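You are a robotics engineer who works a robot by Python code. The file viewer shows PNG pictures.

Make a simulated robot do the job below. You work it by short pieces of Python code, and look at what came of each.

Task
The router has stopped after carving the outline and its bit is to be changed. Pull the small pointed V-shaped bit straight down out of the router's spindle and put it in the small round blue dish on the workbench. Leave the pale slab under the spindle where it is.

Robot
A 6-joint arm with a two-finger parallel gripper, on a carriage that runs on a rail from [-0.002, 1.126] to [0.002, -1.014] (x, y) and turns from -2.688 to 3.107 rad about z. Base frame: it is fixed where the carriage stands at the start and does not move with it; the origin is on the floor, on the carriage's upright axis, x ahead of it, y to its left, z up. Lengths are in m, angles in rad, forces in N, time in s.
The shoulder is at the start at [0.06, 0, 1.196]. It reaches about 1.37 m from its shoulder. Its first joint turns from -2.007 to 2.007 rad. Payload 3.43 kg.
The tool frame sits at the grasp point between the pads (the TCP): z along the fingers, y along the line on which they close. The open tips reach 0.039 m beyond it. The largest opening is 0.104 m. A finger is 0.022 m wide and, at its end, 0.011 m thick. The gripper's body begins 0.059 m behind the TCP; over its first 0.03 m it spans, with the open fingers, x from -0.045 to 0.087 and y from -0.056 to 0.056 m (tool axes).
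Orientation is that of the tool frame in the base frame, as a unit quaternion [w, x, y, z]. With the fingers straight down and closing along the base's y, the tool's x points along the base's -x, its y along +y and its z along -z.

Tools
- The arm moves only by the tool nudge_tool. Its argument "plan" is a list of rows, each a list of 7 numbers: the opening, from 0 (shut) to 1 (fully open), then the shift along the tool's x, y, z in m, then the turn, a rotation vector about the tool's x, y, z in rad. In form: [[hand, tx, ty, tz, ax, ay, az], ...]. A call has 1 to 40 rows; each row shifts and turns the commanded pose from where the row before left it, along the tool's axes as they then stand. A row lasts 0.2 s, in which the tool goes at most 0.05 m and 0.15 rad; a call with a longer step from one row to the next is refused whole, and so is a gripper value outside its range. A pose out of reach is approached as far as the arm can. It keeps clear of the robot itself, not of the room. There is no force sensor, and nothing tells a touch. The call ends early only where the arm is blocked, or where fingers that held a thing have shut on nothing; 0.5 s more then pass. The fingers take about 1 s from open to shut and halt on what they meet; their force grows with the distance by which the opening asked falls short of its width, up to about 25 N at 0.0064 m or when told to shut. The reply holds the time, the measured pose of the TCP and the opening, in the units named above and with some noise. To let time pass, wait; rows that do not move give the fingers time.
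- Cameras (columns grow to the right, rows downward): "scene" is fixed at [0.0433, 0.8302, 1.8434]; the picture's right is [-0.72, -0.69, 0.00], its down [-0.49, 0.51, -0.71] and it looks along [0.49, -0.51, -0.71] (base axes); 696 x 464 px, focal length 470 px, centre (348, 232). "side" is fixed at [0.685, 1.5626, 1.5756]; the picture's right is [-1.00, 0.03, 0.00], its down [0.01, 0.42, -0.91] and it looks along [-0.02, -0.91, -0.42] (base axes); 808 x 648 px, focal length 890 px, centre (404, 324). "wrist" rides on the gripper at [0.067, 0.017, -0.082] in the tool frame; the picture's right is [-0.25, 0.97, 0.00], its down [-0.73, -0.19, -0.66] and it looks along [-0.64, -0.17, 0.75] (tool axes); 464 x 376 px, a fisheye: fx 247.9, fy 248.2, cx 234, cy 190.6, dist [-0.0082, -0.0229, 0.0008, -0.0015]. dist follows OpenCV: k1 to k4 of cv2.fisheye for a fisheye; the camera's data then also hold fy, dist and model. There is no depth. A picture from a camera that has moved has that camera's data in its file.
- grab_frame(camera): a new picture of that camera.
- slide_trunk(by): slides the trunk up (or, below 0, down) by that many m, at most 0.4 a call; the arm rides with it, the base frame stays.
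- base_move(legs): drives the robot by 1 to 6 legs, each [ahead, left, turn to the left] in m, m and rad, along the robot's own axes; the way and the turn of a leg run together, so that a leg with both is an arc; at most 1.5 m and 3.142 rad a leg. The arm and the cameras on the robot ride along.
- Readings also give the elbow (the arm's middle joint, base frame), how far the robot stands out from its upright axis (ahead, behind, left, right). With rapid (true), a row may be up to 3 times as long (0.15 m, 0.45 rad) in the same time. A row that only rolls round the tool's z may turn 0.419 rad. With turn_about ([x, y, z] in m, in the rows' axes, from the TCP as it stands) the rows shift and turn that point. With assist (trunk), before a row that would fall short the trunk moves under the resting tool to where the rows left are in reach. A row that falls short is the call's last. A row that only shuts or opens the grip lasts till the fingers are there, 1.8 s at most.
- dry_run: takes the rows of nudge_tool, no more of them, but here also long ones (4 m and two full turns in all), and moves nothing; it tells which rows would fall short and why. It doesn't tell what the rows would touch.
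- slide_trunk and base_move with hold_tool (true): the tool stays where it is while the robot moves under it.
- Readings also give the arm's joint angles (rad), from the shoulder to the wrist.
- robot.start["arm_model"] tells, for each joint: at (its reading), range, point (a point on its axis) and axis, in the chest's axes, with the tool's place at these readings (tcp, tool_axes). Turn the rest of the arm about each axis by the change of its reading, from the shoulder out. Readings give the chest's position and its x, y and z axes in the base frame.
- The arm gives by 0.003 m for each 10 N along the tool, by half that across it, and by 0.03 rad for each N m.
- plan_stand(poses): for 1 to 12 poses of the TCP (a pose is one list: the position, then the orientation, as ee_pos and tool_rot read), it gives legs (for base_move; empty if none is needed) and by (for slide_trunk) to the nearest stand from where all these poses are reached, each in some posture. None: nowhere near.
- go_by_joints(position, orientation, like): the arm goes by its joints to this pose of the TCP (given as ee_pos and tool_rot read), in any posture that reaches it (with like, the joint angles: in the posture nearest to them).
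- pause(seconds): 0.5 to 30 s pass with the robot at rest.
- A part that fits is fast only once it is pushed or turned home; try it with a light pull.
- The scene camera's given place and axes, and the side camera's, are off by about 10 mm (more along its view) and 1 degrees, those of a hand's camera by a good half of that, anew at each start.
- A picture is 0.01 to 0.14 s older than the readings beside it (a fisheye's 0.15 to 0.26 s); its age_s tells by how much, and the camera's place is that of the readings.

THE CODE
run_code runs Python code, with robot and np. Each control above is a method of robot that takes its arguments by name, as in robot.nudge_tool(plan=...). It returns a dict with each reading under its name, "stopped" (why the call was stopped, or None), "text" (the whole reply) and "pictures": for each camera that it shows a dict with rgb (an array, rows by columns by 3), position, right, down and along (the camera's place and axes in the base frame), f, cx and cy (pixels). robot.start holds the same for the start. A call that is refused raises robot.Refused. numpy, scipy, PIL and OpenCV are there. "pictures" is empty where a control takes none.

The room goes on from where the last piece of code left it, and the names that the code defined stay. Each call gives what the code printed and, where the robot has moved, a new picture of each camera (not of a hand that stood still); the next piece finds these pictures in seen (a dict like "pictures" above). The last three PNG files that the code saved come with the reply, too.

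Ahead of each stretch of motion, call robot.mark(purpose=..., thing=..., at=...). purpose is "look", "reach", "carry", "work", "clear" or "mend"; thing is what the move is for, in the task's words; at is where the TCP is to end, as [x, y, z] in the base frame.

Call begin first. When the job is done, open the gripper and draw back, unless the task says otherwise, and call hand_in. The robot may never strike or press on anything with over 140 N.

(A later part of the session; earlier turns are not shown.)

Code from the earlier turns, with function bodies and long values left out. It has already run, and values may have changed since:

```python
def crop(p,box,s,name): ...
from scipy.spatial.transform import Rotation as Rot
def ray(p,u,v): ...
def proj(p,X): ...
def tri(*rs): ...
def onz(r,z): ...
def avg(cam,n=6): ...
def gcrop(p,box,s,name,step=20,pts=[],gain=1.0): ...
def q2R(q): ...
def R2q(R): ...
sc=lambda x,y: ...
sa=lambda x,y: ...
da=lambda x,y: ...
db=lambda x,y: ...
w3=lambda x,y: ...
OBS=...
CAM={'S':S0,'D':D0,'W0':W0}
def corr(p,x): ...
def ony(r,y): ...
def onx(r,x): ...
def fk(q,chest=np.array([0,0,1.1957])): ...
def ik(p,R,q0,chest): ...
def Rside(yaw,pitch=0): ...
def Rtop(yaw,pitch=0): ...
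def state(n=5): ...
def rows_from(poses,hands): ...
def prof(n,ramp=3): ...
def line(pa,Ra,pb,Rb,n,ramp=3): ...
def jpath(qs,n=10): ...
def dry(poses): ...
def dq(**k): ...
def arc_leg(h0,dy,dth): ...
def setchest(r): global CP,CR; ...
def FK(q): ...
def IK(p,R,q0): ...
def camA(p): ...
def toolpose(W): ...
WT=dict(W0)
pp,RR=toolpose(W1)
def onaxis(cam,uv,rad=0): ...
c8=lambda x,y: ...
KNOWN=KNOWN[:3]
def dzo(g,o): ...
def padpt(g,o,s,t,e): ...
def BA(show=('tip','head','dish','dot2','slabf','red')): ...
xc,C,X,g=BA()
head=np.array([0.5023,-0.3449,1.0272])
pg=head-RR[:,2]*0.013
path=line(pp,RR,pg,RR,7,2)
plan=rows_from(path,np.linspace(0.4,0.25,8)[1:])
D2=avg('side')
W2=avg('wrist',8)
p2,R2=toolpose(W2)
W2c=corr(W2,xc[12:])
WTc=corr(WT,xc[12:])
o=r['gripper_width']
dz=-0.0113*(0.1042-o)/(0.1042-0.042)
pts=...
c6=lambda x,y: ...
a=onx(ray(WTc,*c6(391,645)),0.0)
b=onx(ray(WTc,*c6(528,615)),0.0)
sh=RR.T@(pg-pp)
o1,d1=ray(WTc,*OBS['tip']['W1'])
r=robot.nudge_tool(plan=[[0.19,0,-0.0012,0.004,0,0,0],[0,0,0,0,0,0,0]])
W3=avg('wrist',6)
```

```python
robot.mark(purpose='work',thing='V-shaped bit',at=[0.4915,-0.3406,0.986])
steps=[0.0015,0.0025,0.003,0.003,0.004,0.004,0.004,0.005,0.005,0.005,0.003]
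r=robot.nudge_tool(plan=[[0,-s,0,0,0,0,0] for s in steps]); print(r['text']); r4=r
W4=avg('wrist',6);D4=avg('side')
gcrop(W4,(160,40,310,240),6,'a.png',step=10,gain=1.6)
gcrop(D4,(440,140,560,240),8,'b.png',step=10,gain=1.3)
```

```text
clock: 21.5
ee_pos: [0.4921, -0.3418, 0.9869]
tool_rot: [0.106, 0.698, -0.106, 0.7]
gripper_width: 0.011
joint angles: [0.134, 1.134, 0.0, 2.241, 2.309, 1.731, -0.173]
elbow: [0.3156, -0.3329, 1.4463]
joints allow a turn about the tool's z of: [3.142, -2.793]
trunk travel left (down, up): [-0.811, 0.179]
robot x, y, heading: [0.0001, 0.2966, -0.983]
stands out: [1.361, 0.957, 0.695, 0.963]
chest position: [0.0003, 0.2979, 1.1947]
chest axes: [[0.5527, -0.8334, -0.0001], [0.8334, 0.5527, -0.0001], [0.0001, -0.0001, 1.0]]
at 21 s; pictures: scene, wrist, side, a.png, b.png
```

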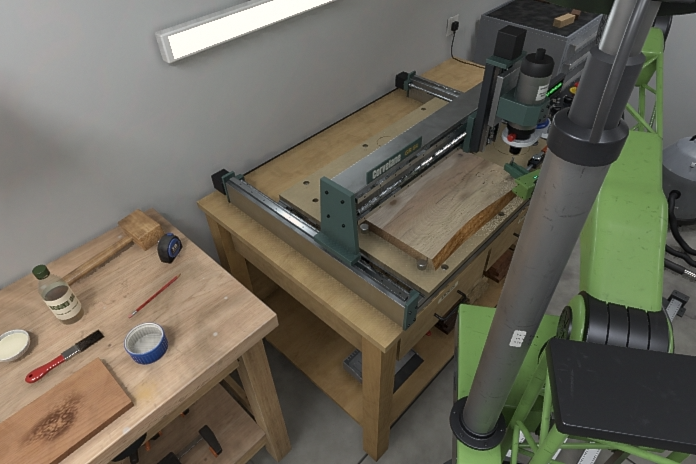

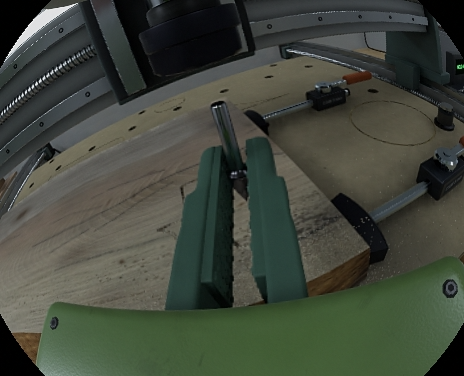

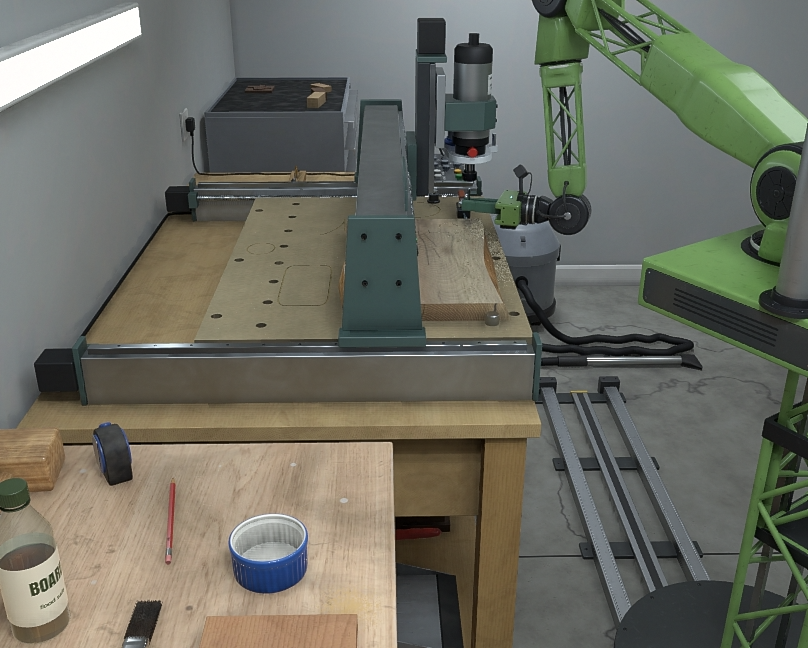

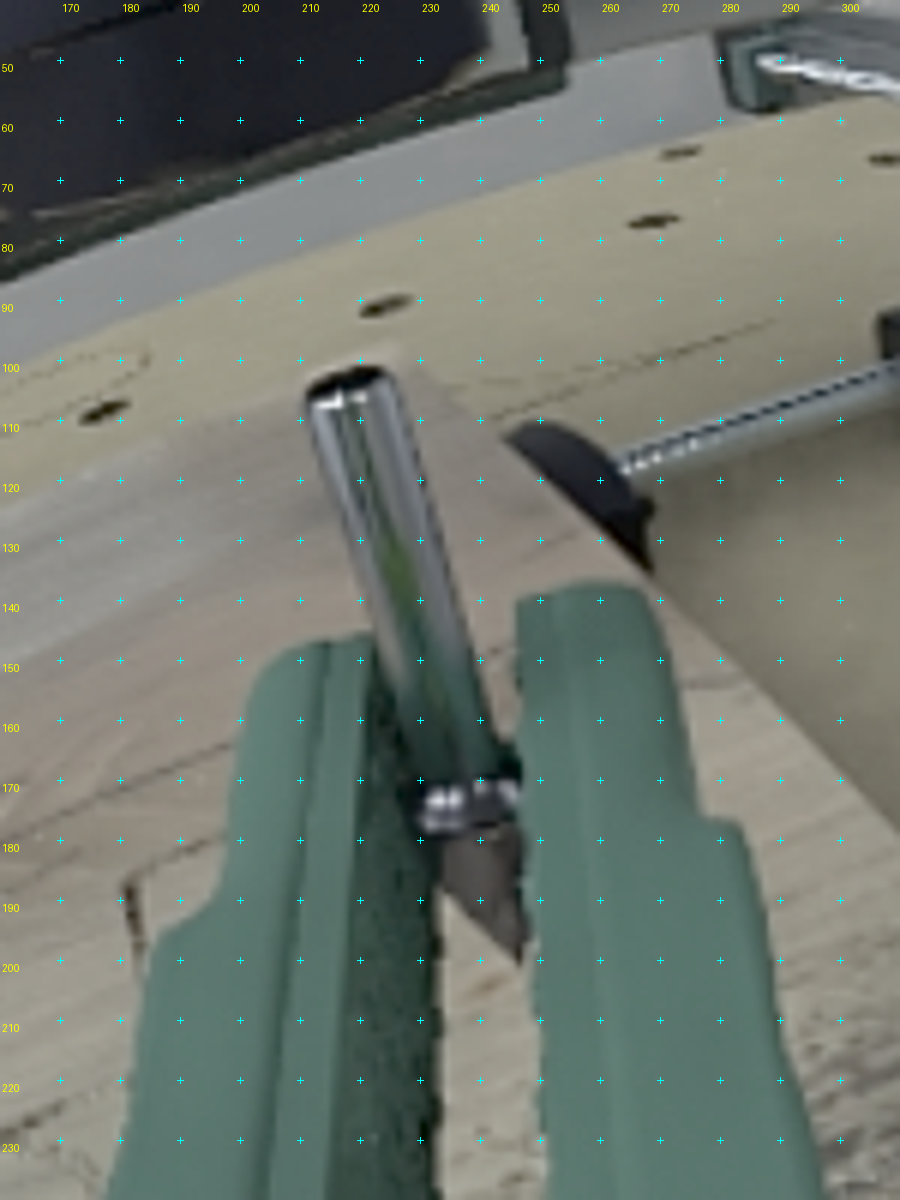

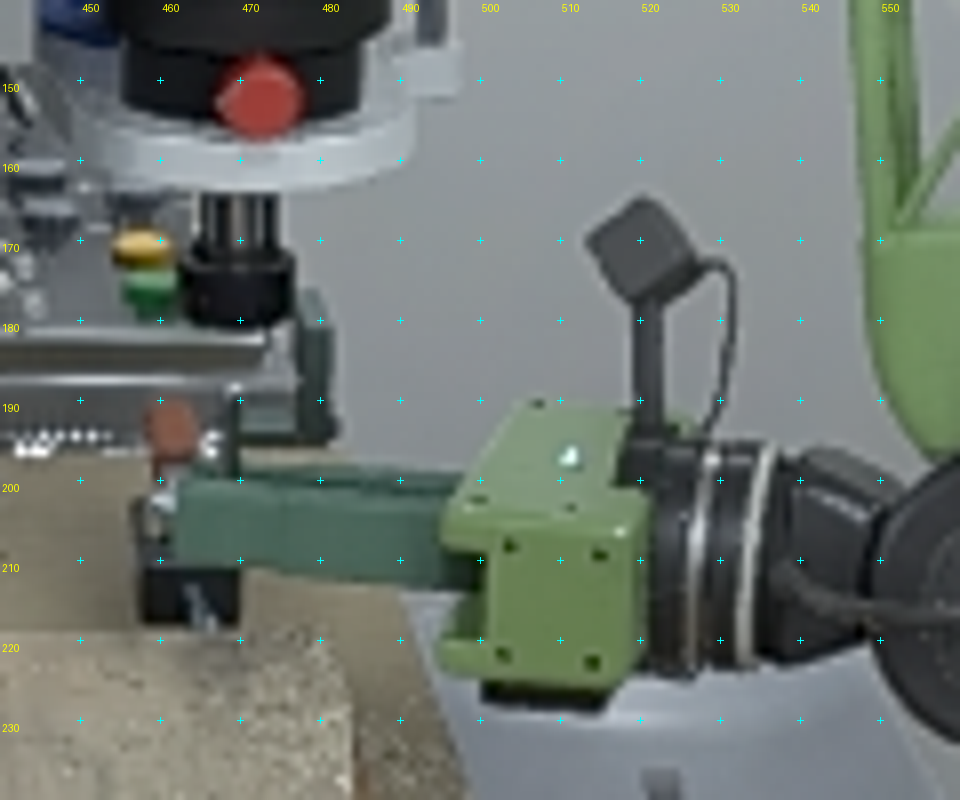

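```python
S,D=C['S'],C['D']
print('bit in tool',ony(ray(WTc,160+347/6,40+385/6),0),ony(ray(WTc,160+518/6,40+965/6),0),onz(ray(WTc,160+347/6,40+385/6),0.012),onz(ray(WTc,160+518/6,40+965/6),0.012))
print('finger tips',onx(ray(WTc,160+370/6,40+635/6),0.0104),onx(ray(WTc,160+517/6,40+600/6),0.0104))
print('gantry top front',tri(ray(S,*sc(1005,145)),ray(D,*db(936,114))),'foot',tri(ray(S,*sc(1008,403)),ray(D,*db(982,589))))
setchest(r);qn=np.array(r['joint angles']);p=np.array(r['ee_pos']);R=q2R(r['tool_rot'])
def bez(Pts,ts):
    from math import comb
    Pts=np.array(Pts);n=len(Pts)-1;u=np.linspace(0,1,400)
    B=sum(comb(n,i)*((1-u)**(n-i)*u**i)[:,None]*Pts[i] for i in range(n+1))
    s=np.r_[0,np.cumsum(np.linalg.norm(np.diff(B,axis=0),axis=1))];s/=s[-1]
    return np.array([np.interp(ts,s,B[:,k]) for k in range(3)]).T
pe=np.array([0.40,-0.15,1.235]);Re=Rtop(-0.3,np.pi/2)
ts=prof(20,3)
PP=bez([p,p-R[:,2]*0.12,[0.38,-0.29,1.03],pe],ts)
u=np.clip((ts-0.15)/0.85,0,1);u=0.5*u+0.5*u*u*(3-2*u)
rv=Rot.from_matrix(Re@R.T).as_rotvec()
path=[(a,Rot.from_rotvec(rv*t).as_matrix()@R) for a,t in zip(PP,u)]
plan=rows_from(path,[0]*20);q=qn
for a,B in path:
    q=IK(a,B,q)
    f=[a+B@v for v in ([0.037,0,0.015],[0.011,0.017,0.022],[0.011,-0.017,0.022])];k=[a+B@[x,y,z] for x in(0.06,0.1) for y in(0,0.04) for z in(-0.075,-0.11)]
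    print(a,q,round(min(np.hypot(v[0]-0.502,v[1]+0.345) for v in f),3),round(f[0][2],3),round(min(np.hypot(v[0]-0.502,v[1]+0.345) for v in k),3))
print(max(np.linalg.norm(a[4:]) for a in plan),robot.dry_run(plan=plan)['text'])
```

```text
bit in tool [0.0346 0.     0.0112] [-0.0132 -0.      0.0061] [ 0.0343 -0.0001  0.012 ] [-0.0188 -0.0011  0.012 ]
finger tips [ 0.0104 -0.0059  0.0209] [0.0104 0.0058 0.0213]
gantry top front (array([0.6415, 0.2124, 1.1372]), [0.0001, 0.0001]) foot (array([0.6229, 0.2336, 0.9403]), [0.0013, 0.0013])
[ 0.4921 -0.3418  0.9869] [ 0.1363  1.1338 -0.      2.2398  2.3071  1.7312 -0.1709] 0.004 1.024 0.086
[ 0.4869 -0.3402  0.9869] [ 0.1432  1.1346 -0.      2.2476  2.2992  1.7357 -0.1785] 0.001 1.024 0.091
[ 0.4764 -0.3368  0.9872] [ 0.1572  1.136   0.      2.2633  2.283   1.7444 -0.1938] 0.012 1.024 0.102
[ 0.4608 -0.3315  0.9883] [ 0.1784  1.1374  0.      2.2872  2.2584  1.7563 -0.2172] 0.027 1.025 0.118
[ 0.4407 -0.3235  0.9917] [ 0.2065  1.1366 -0.      2.3209  2.2255  1.7703 -0.2487] 0.045 1.029 0.14
[ 0.4223 -0.314   0.9989] [ 0.2316  1.1077 -0.      2.3671  2.2143  1.7149 -0.2649] 0.064 1.035 0.154
[ 0.4077 -0.3028  1.0108] [ 0.2477  1.0611  0.      2.4165  2.2207  1.6316 -0.2682] 0.079 1.045 0.163
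[ 0.3983 -0.2906  1.0264] [ 0.2507  0.9986 -0.      2.4623  2.2438  1.5236 -0.2555] 0.091 1.059 0.165
[ 0.3931 -0.2782  1.0437] [ 0.2408  0.924   0.      2.4982  2.277   1.3908 -0.2267] 0.1 1.073 0.159
[ 0.3905 -0.2659  1.0618] [ 0.2197  0.8413  0.      2.5209  2.3107  1.2336 -0.1833] 0.108 1.088 0.15
[ 0.3895 -0.2537  1.08  ] [ 0.1892  0.7555 -0.      2.5287  2.3352  1.0548 -0.1256] 0.114 1.102 0.139
[ 0.3895 -0.2415  1.0983] [ 0.1511  0.6718  0.      2.5217  2.3399  0.8599 -0.0509] 0.121 1.115 0.128
[ 0.3901 -0.2294  1.1167] [ 0.1076  0.5955 -0.      2.5018  2.3091  0.658   0.0515] 0.129 1.129 0.118
[ 0.3912 -0.2173  1.135 ] [ 0.0613  0.5302 -0.      2.4721  2.209   0.4613  0.2131] 0.137 1.142 0.11
[ 0.3925 -0.2051  1.1532] [ 0.0145  0.4773 -0.      2.4365  1.9396  0.2895  0.5339] 0.147 1.155 0.106
[ 0.394  -0.193   1.1715] [-0.0306  0.436   0.      2.3987  1.2579  0.1943  1.258 ] 0.157 1.168 0.105
[ 0.3957 -0.1807  1.1897] [-0.0725  0.404  -0.      2.3619  0.4966  0.2404  2.054 ] 0.167 1.182 0.109
[ 0.3974 -0.1685  1.2078] [-0.1103  0.3781 -0.      2.3285  0.1672  0.3507  2.4123] 0.179 1.197 0.115
[ 0.3987 -0.1593  1.2214] [-0.1358  0.3607  0.      2.307   0.0583  0.4342  2.5399] 0.187 1.208 0.121
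[ 0.3996 -0.1531  1.2305] [-0.1513  0.3494  0.      2.2946  0.0157  0.4851  2.594 ] 0.193 1.216 0.126
[ 0.4   -0.15   1.235] [-0.1586  0.3437  0.      2.2891  0.0001  0.5086  2.6151] 0.196 1.22 0.129
0.13591443141763218 every row is in reach
at 21 s; pictures: scene, wrist, side
```

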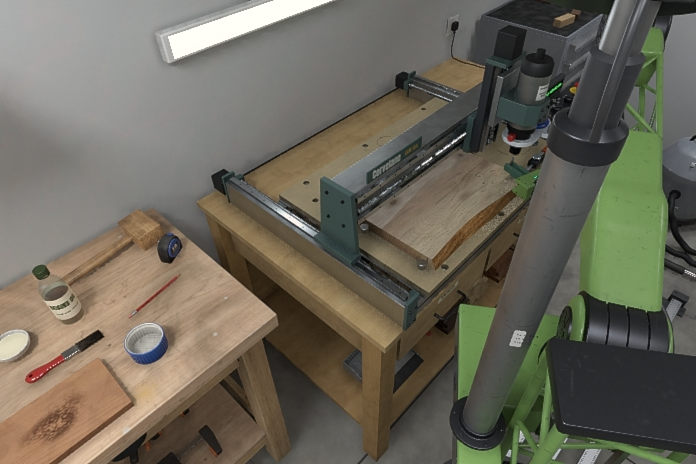

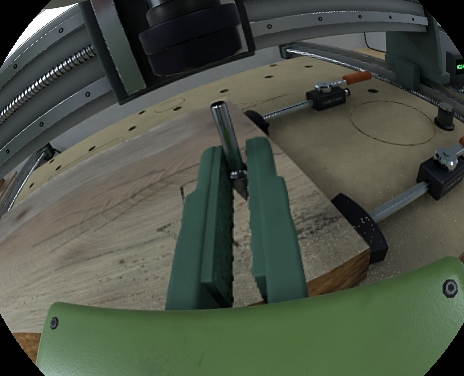

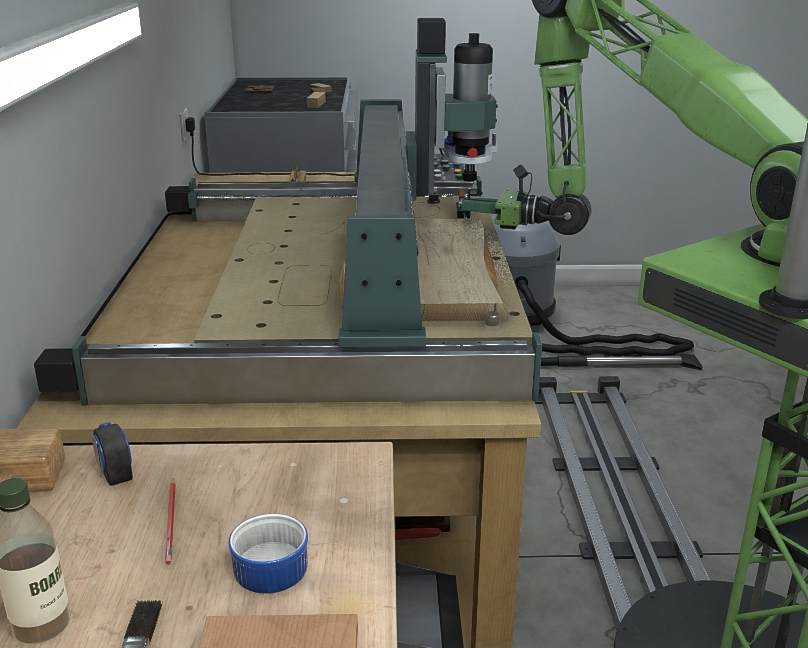

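```python
def mk(yaw,pe,verbose=False):
    Re=Rtop(yaw,np.pi/2)
    ts=prof(20,3)
    PP=bez([p,p-R[:,2]*0.12,[0.38,-0.29,1.03],pe],ts)
    u=np.clip((ts-0.12)/0.88,0,1);u=0.7*u+0.3*u*u*(3-2*u)
    rv=Rot.from_matrix(Re@R.T).as_rotvec()
    path=[(a,Rot.from_rotvec(rv*t).as_matrix()@R) for a,t in zip(PP,u)]
    q=qn;Q=[]
    for a,B in path:
        q=IK(a,B,q);Q.append(q)
        f=[a+B@v for v in ([0.037,0,0.015],[0.011,0.017,0.022],[0.011,-0.017,0.022])];k=[a+B@[x,y,z] for x in(0.06,0.1) for y in(0,0.04) for z in(-0.075,-0.11)]
        if verbose: print(a,q,round(min(np.hypot(v[0]-0.502,v[1]+0.345) for v in f),3),round(f[0][2],3),round(min(np.hypot(v[0]-0.502,v[1]+0.345) for v in k),3))
    Q=np.array(Q);plan=rows_from(path,[0]*20)
    print(yaw,Q[:,5].min(),np.abs(np.diff(Q,axis=0)).max(0),max(np.linalg.norm(a[4:]) for a in plan))
    return path,plan
pe=np.array([0.41,-0.14,1.225])
for y in (0.3,0.6,1.2): mk(y,pe)
path,plan=mk(0.9,pe,True);print(robot.dry_run(plan=plan)['text'])
```

```text
0.3 0.27340114818794625 [0.0501 0.0756 0.     0.0392 0.5552 0.1621 0.5653] 0.127419385781091
0.6 0.31044714762469905 [0.0523 0.0744 0.     0.0345 0.4661 0.1552 0.4621] 0.1353052006159783
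1.2 0.3857481862447179 [0.0569 0.0721 0.     0.029  0.3403 0.1423 0.3073] 0.15774014567427672
[ 0.4921 -0.3418  0.9869] [ 0.1363  1.1338 -0.      2.2398  2.3071  1.7312 -0.1709] 0.004 1.024 0.086
[ 0.4869 -0.3402  0.9869] [ 0.1431  1.1346 -0.      2.2476  2.2992  1.7357 -0.1784] 0.001 1.024 0.091
[ 0.4765 -0.3368  0.9872] [ 0.157   1.136   0.      2.2631  2.2832  1.7443 -0.1937] 0.012 1.024 0.102
[ 0.461  -0.3315  0.9882] [ 0.1781  1.1374 -0.      2.2869  2.2587  1.7562 -0.2169] 0.027 1.025 0.118
[ 0.441  -0.3236  0.9916] [ 0.2108  1.1244  0.      2.3181  2.2106  1.7254 -0.2604] 0.044 1.028 0.137
[ 0.4227 -0.314   0.9985] [ 0.2451  1.087   0.      2.3478  2.1503  1.6279 -0.3131] 0.061 1.034 0.15
[ 0.4084 -0.3024  1.0101] [ 0.2688  1.036   0.      2.3771  2.1012  1.5144 -0.3545] 0.076 1.043 0.154
[ 0.3993 -0.2897  1.0252] [ 0.278   0.9731 -0.      2.4019  2.0632  1.3879 -0.3806] 0.088 1.056 0.152
[ 0.3947 -0.2766  1.0421] [ 0.2733  0.903  -0.      2.4192  2.03    1.2512 -0.3906] 0.098 1.07 0.147
[ 0.3928 -0.2636  1.0595] [ 0.257   0.8296 -0.      2.4282  1.994   1.1071 -0.3844] 0.107 1.083 0.141
[ 0.3925 -0.2507  1.0771] [ 0.2307  0.7564 -0.      2.4295  1.9473  0.9592 -0.3597] 0.116 1.097 0.138
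[ 0.3932 -0.2377  1.0947] [ 0.1958  0.686  -0.      2.4239  1.8807  0.8112 -0.3113] 0.126 1.11 0.139
[ 0.3947 -0.2248  1.1122] [ 0.1536  0.6206  0.      2.4128  1.7817  0.6683 -0.229 ] 0.137 1.123 0.145
[ 0.3965 -0.2119  1.1297] [ 0.1057  0.5619 -0.      2.3977  1.6301  0.5376 -0.0943] 0.148 1.135 0.151
[ 0.3987 -0.1989  1.1472] [0.0537 0.5105 0.     2.3799 1.3967 0.4299 0.1215] 0.16 1.148 0.16
[ 0.401  -0.1859  1.1646] [-0.0005  0.4665 -0.      2.3609  1.0595  0.3616  0.4405] 0.172 1.161 0.172
[ 0.4035 -0.1729  1.1819] [-0.0552  0.4292 -0.      2.3419  0.6631  0.3475  0.8185] 0.184 1.175 0.187
[ 0.4061 -0.1598  1.1992] [-0.109   0.3975 -0.      2.3236  0.3202  0.3835  1.1437] 0.197 1.188 0.202
[ 0.408  -0.1499  1.2121] [-0.1477  0.3766 -0.      2.3108  0.1333  0.4305  1.3185] 0.206 1.199 0.215
[ 0.4093 -0.1433  1.2207] [-0.1726  0.3637 -0.      2.3027  0.0394  0.4665  1.4052] 0.212 1.206 0.224
[ 0.41  -0.14   1.225] [-0.1847  0.3575 -0.      2.2988  0.0001  0.4851  1.4411] 0.215 1.21 0.228
0.9 0.34746990885119455 [0.0547 0.0733 0.     0.0312 0.3964 0.148  0.378 ] 0.14558153629102405
every row is in reach
at 21 s; pictures: scene, wrist, side
```

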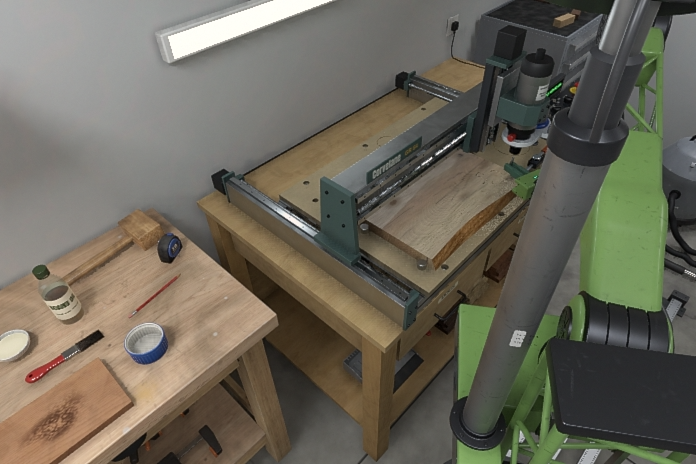

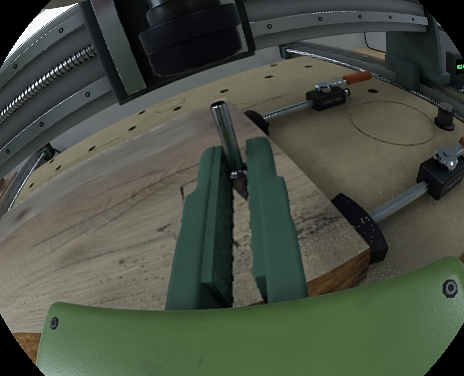

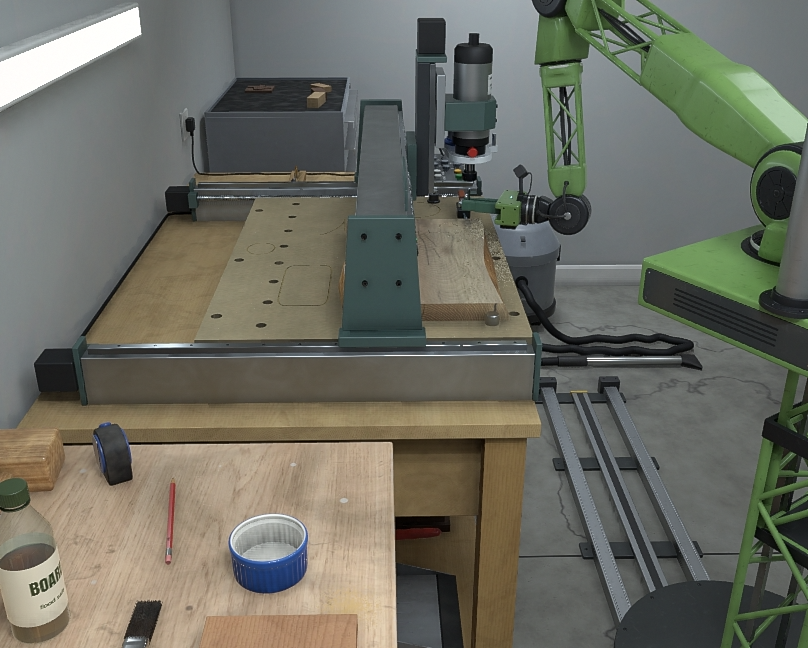

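```python
robot.mark(purpose='carry',thing='V-shaped bit',at=[0.829,0.719,0.908])
r=robot.nudge_tool(plan=plan); print(r['text'])
if r['stopped'] is None and np.linalg.norm(np.array(r['ee_pos'])-pe)<0.01 and r['gripper_width']>0.009:
    r=robot.base_move(legs=[[0,0,1.27]]); print(r['text'])
r5=r
W5=avg('wrist',6);D5=avg('side');S5=avg('scene')
gcrop(W5,(0,0,464,376),3,'a.png',gain=1.3,pts=[proj(corr(W5,xc[12:]),X[n]) for n in ('dish','dot1','dot2','bcorner')])
```

```text
clock: 26.1
ee_pos: [0.4108, -0.1382, 1.2254]
tool_rot: [0.001, 0.901, 0.433, -0.001]
gripper_width: 0.011
joint angles: [-0.188, 0.36, 0.0, 2.302, -0.002, 0.478, 1.452]
elbow: [0.2345, 0.0445, 1.8251]
joints allow a turn about the tool's z of: [1.571, -4.363]
trunk travel left (down, up): [-0.811, 0.179]
robot x, y, heading: [0.0001, 0.2966, -0.985]
stands out: [1.361, 0.957, 0.695, 0.963]
chest position: [0.0002, 0.2978, 1.1947]
chest axes: [[0.5526, -0.8334, -0.0001], [0.8334, 0.5526, 0.0001], [-0.0001, -0.0001, 1.0]]
clock: 29.6
ee_pos: [0.5268, 0.5792, 1.2242]
tool_rot: [0.001, 0.453, 0.892, 0.0]
gripper_width: 0.011
joint angles: [-0.188, 0.358, 0.0, 2.304, -0.002, 0.476, 1.452]
elbow: [0.3043, 0.4538, 1.823]
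trunk travel left (down, up): [-0.811, 0.179]
robot x, y, heading: [-0.0047, 0.2971, 0.326]
stands out: [0.655, 0.613, 1.047, 1.506]
chest position: [0.0002, 0.2982, 1.1947]
chest axes: [[0.9487, 0.3161, 0.0001], [-0.3161, 0.9487, -0.0002], [-0.0001, 0.0002, 1.0]]
at 30 s; pictures: scene, wrist, side, a.png
```

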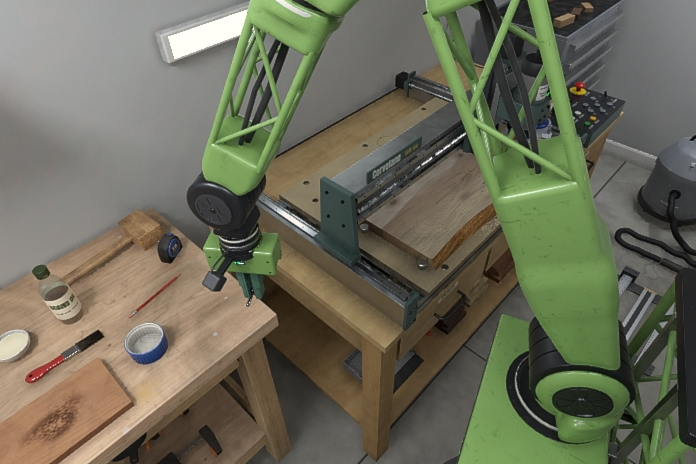

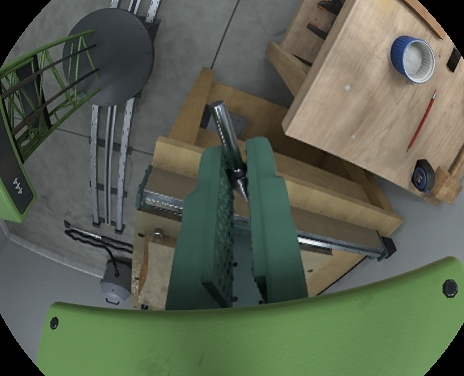

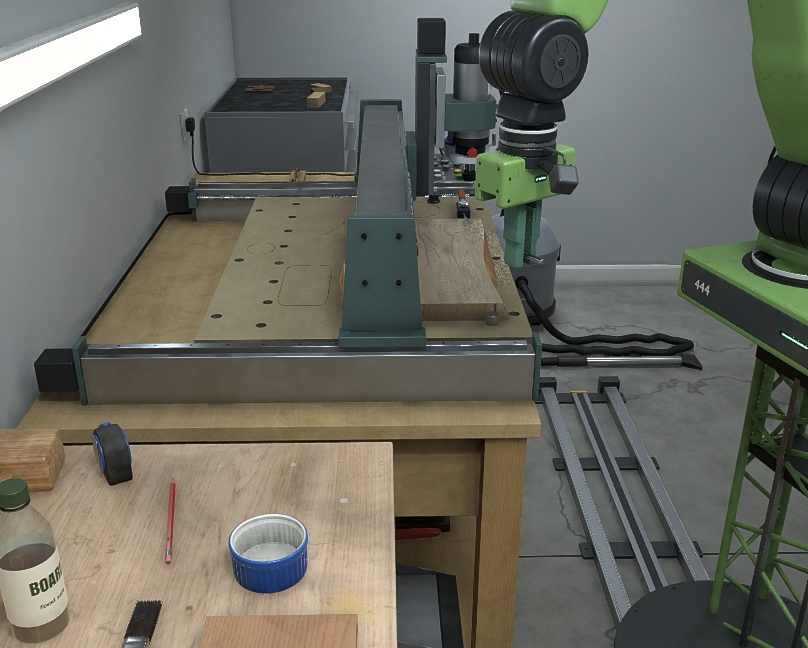

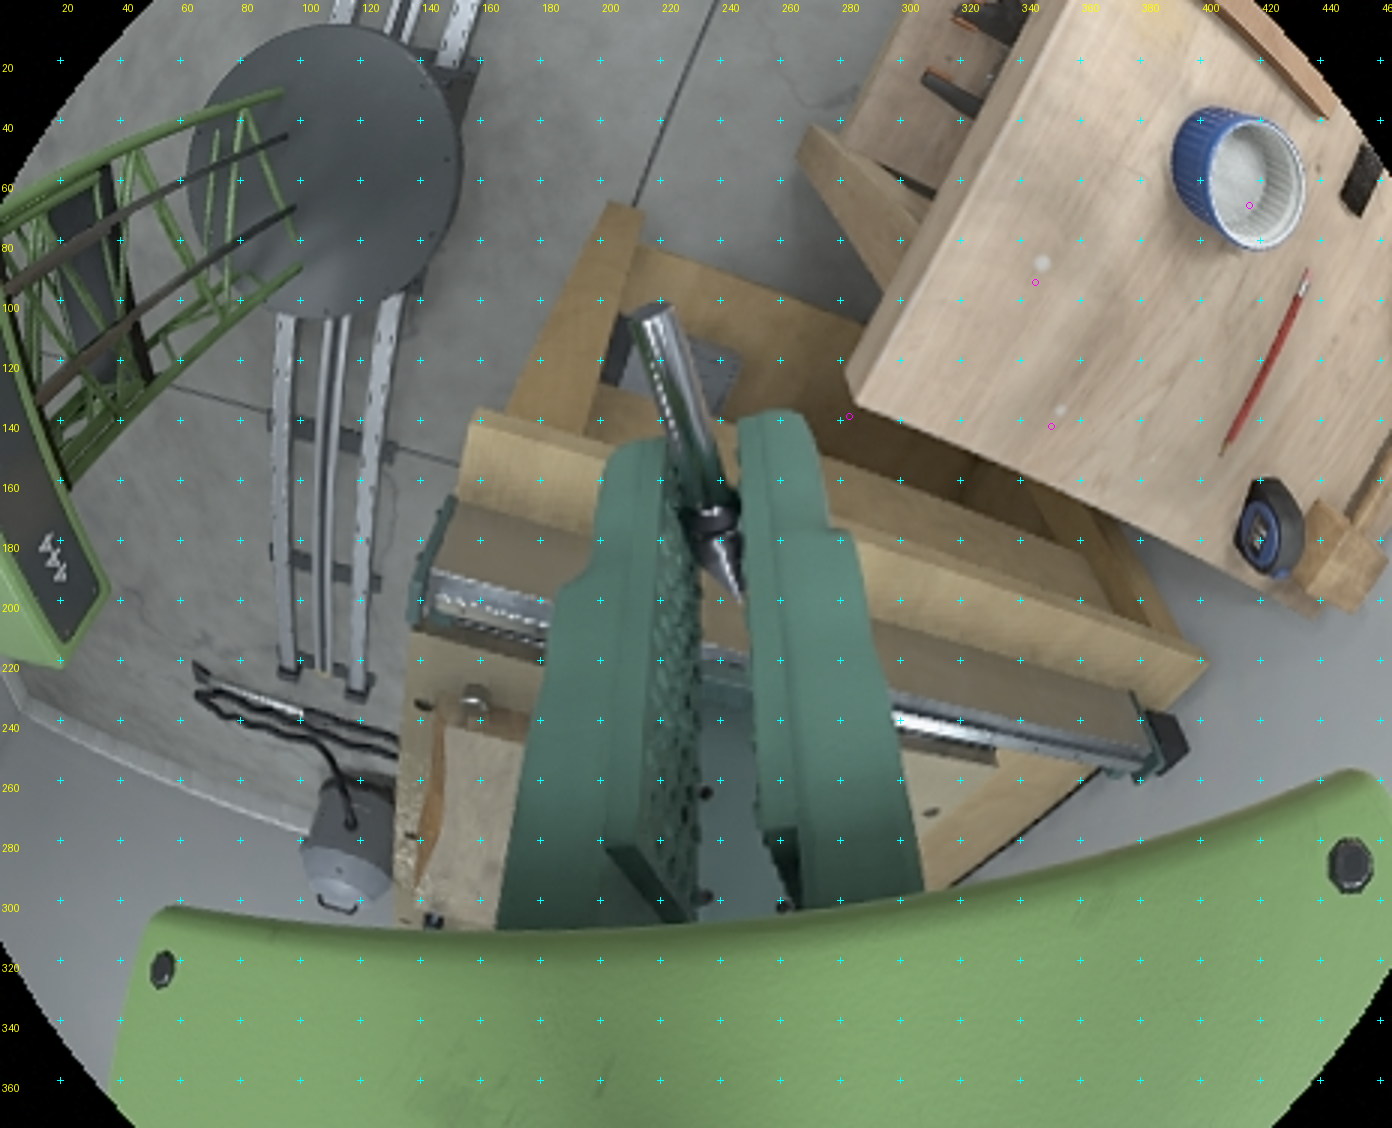

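```python
p5,R5=toolpose(W5);print(p5,R5)
tp=[[0.0345,0,0.012],[0,0.0165,0.0215],[0,-0.0165,0.0215],[-0.018,0,0.012]]
gcrop(D5,(480,200,570,290),10,'a.png',step=10,gain=1.3,pts=[proj(C['D'],p5+R5@v) for v in tp])
gcrop(S5,(220,260,280,320),15,'b.png',step=10,gain=1.3,pts=[proj(C['S'],p5+R5@v) for v in tp])
gcrop(W5,(330,10,464,160),7,'c.png',step=10)
```

```text
[0.5282 0.5799 1.225 ] [[-0.5904  0.8071  0.0033]
 [ 0.8071  0.5904  0.001 ]
 [-0.0012  0.0033 -1.    ]]
at 30 s; pictures: a.png, b.png, c.png
```

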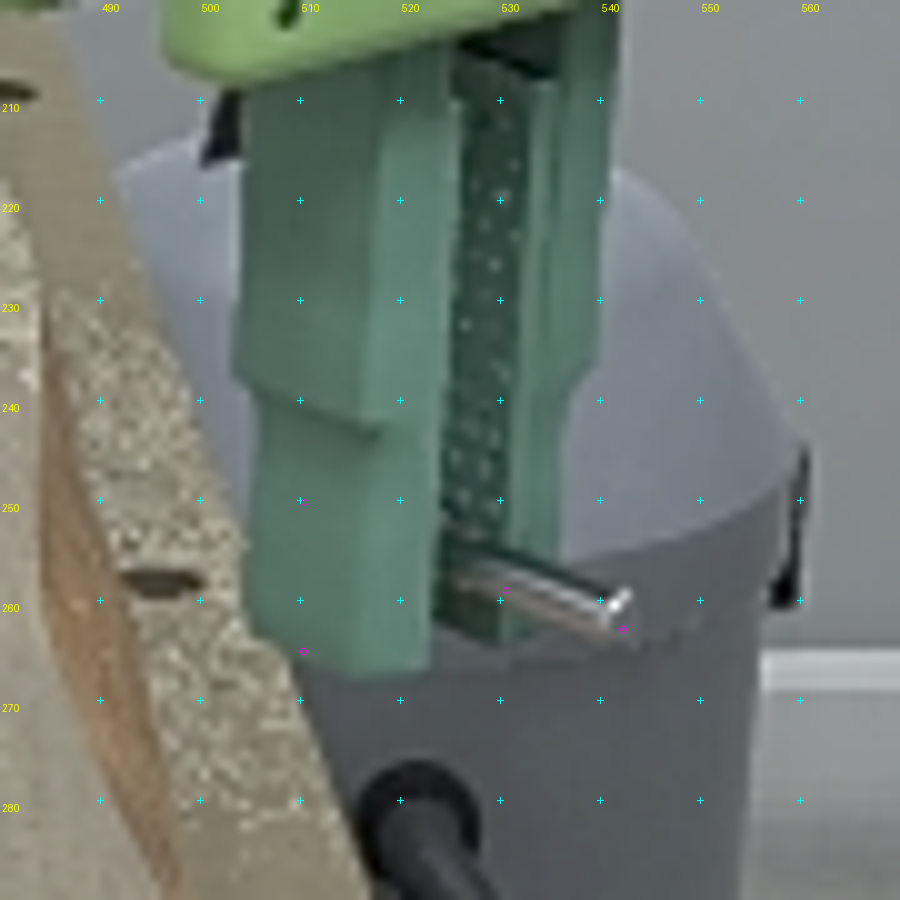

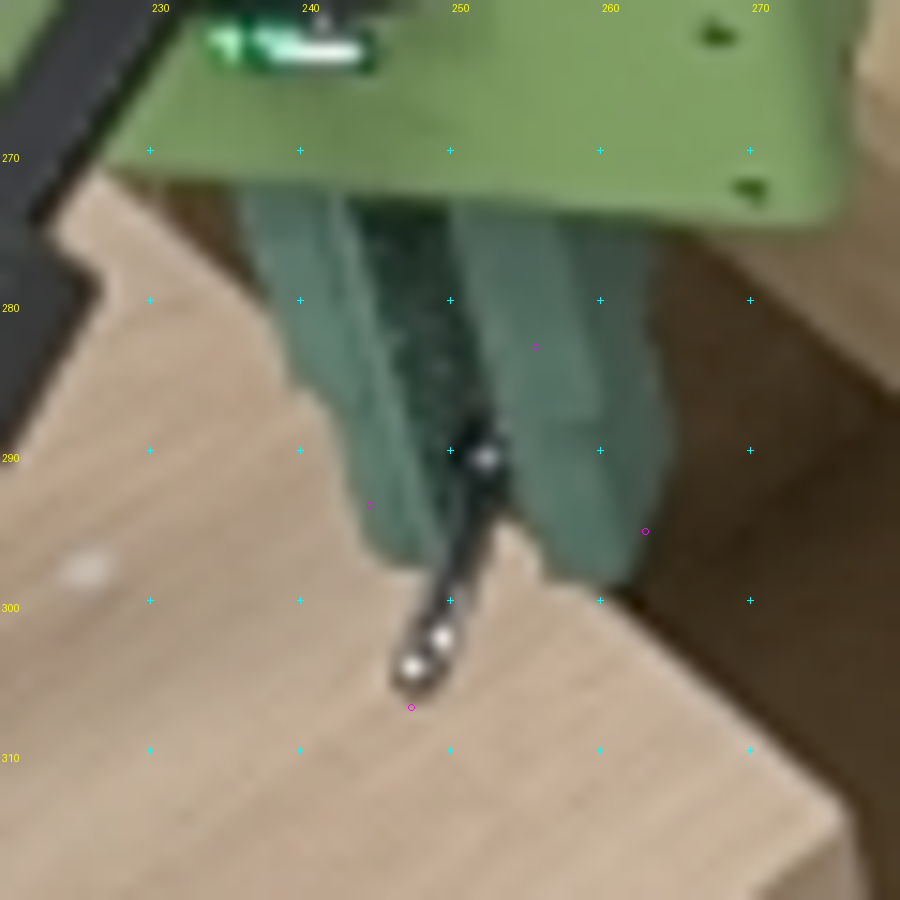

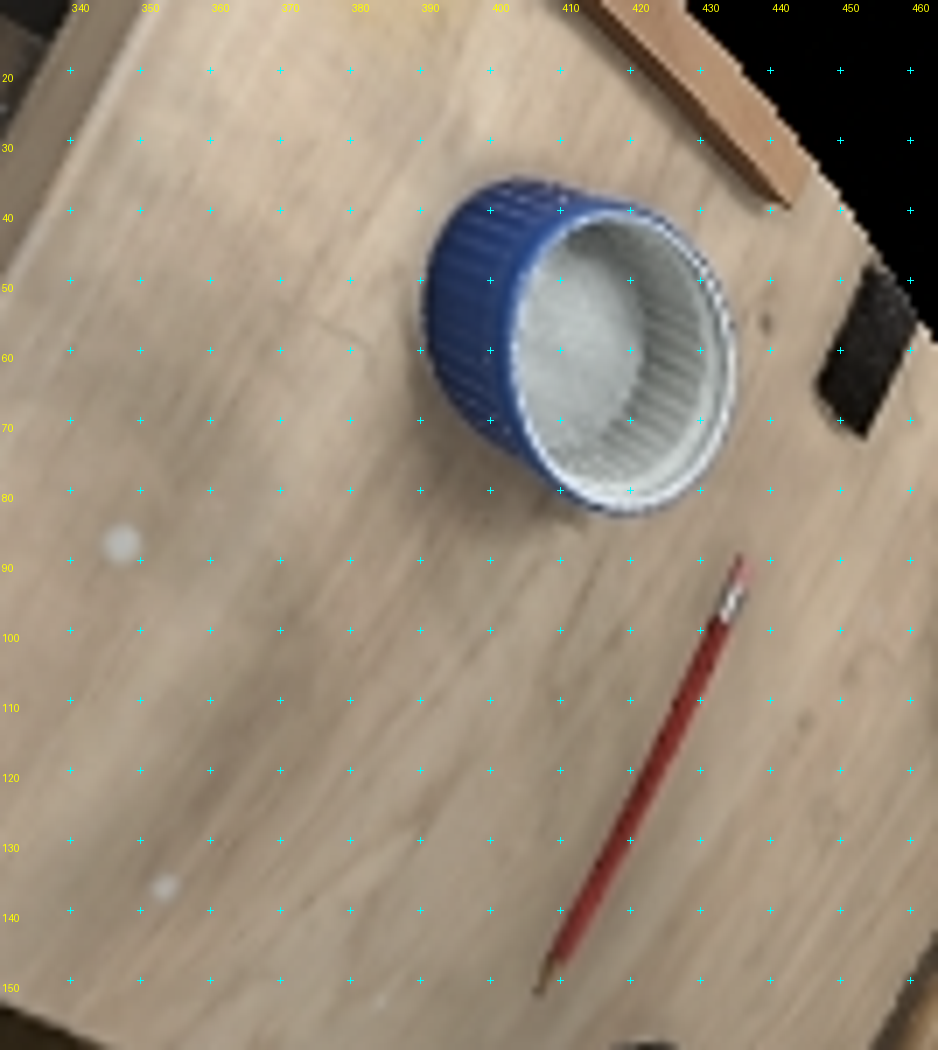

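```python
w7=lambda x,y:(330+x/7,10+y/7)
CAM['W5']=W5
for n,uv in dict(dot2=w7(122,543),dot1=w7(164,887),dot3=w7(767,323),pencil=w7(537,996),dish=w7(623,362),bcorner=w3(858,402),hn=w3(424,705),hm=w3(411,834),sc4=w3(706,792),sc2=w3(706,896),h1=w3(931,812),slabn=w3(445,727)).items(): OBS[n]['W5']=uv
KNOWN+= [('D',p5+R5@[0.0345,0,0.0115],(541.8,261.0),1.2),('S',p5+R5@[0.0345,0,0.0115],(220+416/15,260+676/15),1.0),('D',p5+R5@[0.0104,0.006,0.021],(523,266.8),1.2)]
xc2,C2,X2,g2=BA(show=('dish','dot1','dot2','dot3','bcorner','pencil','hn','sc4','sc2','h1','tip'))
D=C2['D'];S=C2['S'];zr=X2['dish'][2]
for uv in [da(354,565),da(672,540),da(530,454),da(500,655)]: print('dish rim',onz(ray(D,*uv),zr))
for z in (0.878,0.882,0.886,0.89):
    print(z,[round(float(np.linalg.norm((onz(ray(cam,*uv),z)-X2['dish'])[:2])),4) for cam,uv in [(D,da(530,568)),(D,da(412,616)),(D,da(625,588)),(C2['W5'],w7(644,345)),(C2['W5'],w7(560,455)),(C2['W5'],w7(570,240))]])
```

```text
cost 48.657983324997346
[[ 0.0027 -0.0053 -0.0214  0.0172 -0.017   0.0168]
 [-0.0016 -0.0021 -0.0181 -0.0036 -0.0058 -0.0063]
 [-0.0014 -0.0021  0.0025 -0.0098 -0.0039 -0.0019]] [ 0.0104  0.0384 -0.0303  0.0007 -0.0112  0.008 ]
[0.0002 0.0006 0.0009 0.0014 0.0013 0.0015 0.0002 0.0007 0.0008 0.0002
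 0.0003 0.02  ]
dot1 [0.8214 0.5204 0.874 ] [0.0015 0.0014 0.0018] {'S': [0.1, 0.3], 'D': [-0.0, 0.1], 'W5': [0.2, 0.8]}
dot2 [0.7465 0.6055 0.8739] [0.0013 0.0014 0.0018] {'S': [0.1, 0.4], 'D': [0.1, 0.1], 'W5': [0.6, 1.0]}
dot3 [0.9112 0.8031 0.8739] [0.002  0.0016 0.0019] {'S': [-0.1, 0.3], 'D': [0.1, 0.1], 'W5': [-0.2, 1.7]}
pencil [0.9821 0.557  0.8781] [0.002  0.0016 0.0019] {'S': [0.1, -0.2], 'D': [-0.1, 0.1], 'W0': [1.8, -0.9], 'W5': [-0.4, 0.5]}
bcorner [0.6813 0.4626 0.8729] [0.0011 0.0014 0.0017] {'S': [-0.3, 0.1], 'D': [-0.0, -0.2], 'W0': [1.0, -0.1], 'W5': [-0.4, 0.5]}
sc2 [0.669  0.2214 1.1083] [0.001  0.002  0.0012] {'S': [0.0, -0.1], 'D': [0.1, 0.1], 'W5': [0.1, 0.1]}
sc4 [0.669  0.2214 1.0272] [0.001  0.002  0.0013] {'S': [0.0, -0.0], 'D': [0.0, 0.1], 'W5': [0.1, 0.1]}
h1 [1.0072 0.0591 0.8955] [0.0019 0.0021 0.0013] {'S': [-0.2, -0.1], 'D': [-0.0, 0.0], 'W5': [-0.7, -0.2]}
hn [0.4502 0.0556 0.8959] [0.0009 0.0013 0.0011] {'S': [0.1, -0.1], 'D': [-0.4, 0.1], 'W0': [-0.1, -0.8], 'W5': [-0.1, -0.5]}
tip [ 0.5045 -0.3456  1.0081] [0.0012 0.0006 0.001 ] {'S': [-0.5, 0.2], 'W1': [0.3, -0.3]}
dish [0.8272 0.739  0.919 ] [0.0016 0.0015 0.0019] {'S': [-0.2, -0.0], 'D': [0.2, 0.2], 'W5': [0.3, 1.4]}
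S [-1.2944  0.3296]
D [0.4481 1.2571]
S [-0.7793  1.1827]
D [-0.8932 -0.2524]
S [ 2.9378 -0.7893]
D [-0.7793 -3.3352]
D [ 0.4777 -0.4742]
D [ 1.4569 -1.6664]
[[0.0, -0.7], [-0.9, 1.0], [1.9, 0.2], [-0.7, -0.0], [0.2, -0.8], [0.3, -3.0], [-0.3, 0.8], [0.1, 0.1], [-0.3, -0.5], [0.6, 0.7], [0.2, 0.0], [0.1, 0.6], [0.0, -0.2], [-0.1, -0.8], [-0.6, 0.1]]
dish rim [0.8732 0.7439 0.919 ]
dish rim [0.7819 0.7338 0.919 ]
dish rim [0.8282 0.6921 0.919 ]
dish rim [0.8261 0.7838 0.919 ]
0.878 [0.0443, 0.0424, 0.0436, 0.0426, 0.0398, 0.0313]
0.882 [0.0393, 0.0392, 0.0403, 0.0391, 0.038, 0.031]
0.886 [0.0343, 0.0364, 0.0373, 0.0357, 0.0364, 0.031]
0.89 [0.0292, 0.034, 0.0348, 0.0323, 0.0351, 0.0313]
at 30 s; pictures: none, as the robot has not moved
```

```python
print('bottle cap',tri(ray(S,40,270),ray(D,11,487)))
Rd=Rtop(np.arctan2(R5[1,0],R5[0,0]),np.pi/2)
pd=np.array([0.827,0.741,0.98])-Rd[:,0]*0.008
ts=prof(15,3)
PP=bez([p5,[pd[0]-0.02,pd[1]-0.01,1.14],pd],ts)
rv=Rot.from_matrix(Rd@R5.T).as_rotvec()
path=[(a,Rot.from_rotvec(rv*t).as_matrix()@R5) for a,t in zip(PP,ts)]
plan=rows_from(path,[0]*15)
t=robot.dry_run(plan=plan)['text'];print(t,max(np.linalg.norm(a[1:4]) for a in plan))
if 'every row' in t:
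    robot.mark(purpose='carry',thing='V-shaped bit',at=[float(pd[0]),float(pd[1]),0.906])
    r=robot.nudge_tool(plan=plan); print(r['text']); r6=r
    W6=avg('wrist',6);D6=avg('side');S6=avg('scene')
    gcrop(W6,(130,0,370,200),5,'a.png',step=10)
    gcrop(D6,(200,420,340,610),6,'b.png',step=10)
    gcrop(S6,(100,280,190,380),10,'c.png',step=10)
```

```text
bottle cap (array([1.0675, 0.826 , 1.0542]), [0.001, 0.001])
every row is in reach 0.03689292570967752
clock: 33.7
ee_pos: [0.83, 0.7333, 0.979]
tool_rot: [0.001, 0.453, 0.891, 0.001]
gripper_width: 0.011
joint angles: [-0.175, 0.956, 0.0, 1.618, 0.0, 0.565, 1.435]
elbow: [0.5757, 0.5965, 1.5563]
joints allow a turn about the tool's z of: [1.571, -4.363]
trunk travel left (down, up): [-0.811, 0.179]
robot x, y, heading: [-0.0047, 0.2971, 0.326]
stands out: [0.99, 0.611, 1.047, 1.507]
chest position: [0.0003, 0.2981, 1.1947]
chest axes: [[0.9491, 0.3151, 0.0], [-0.3151, 0.9491, -0.0001], [0.0, 0.0001, 1.0]]
at 34 s; pictures: scene, wrist, side, a.png, b.png, c.png
```

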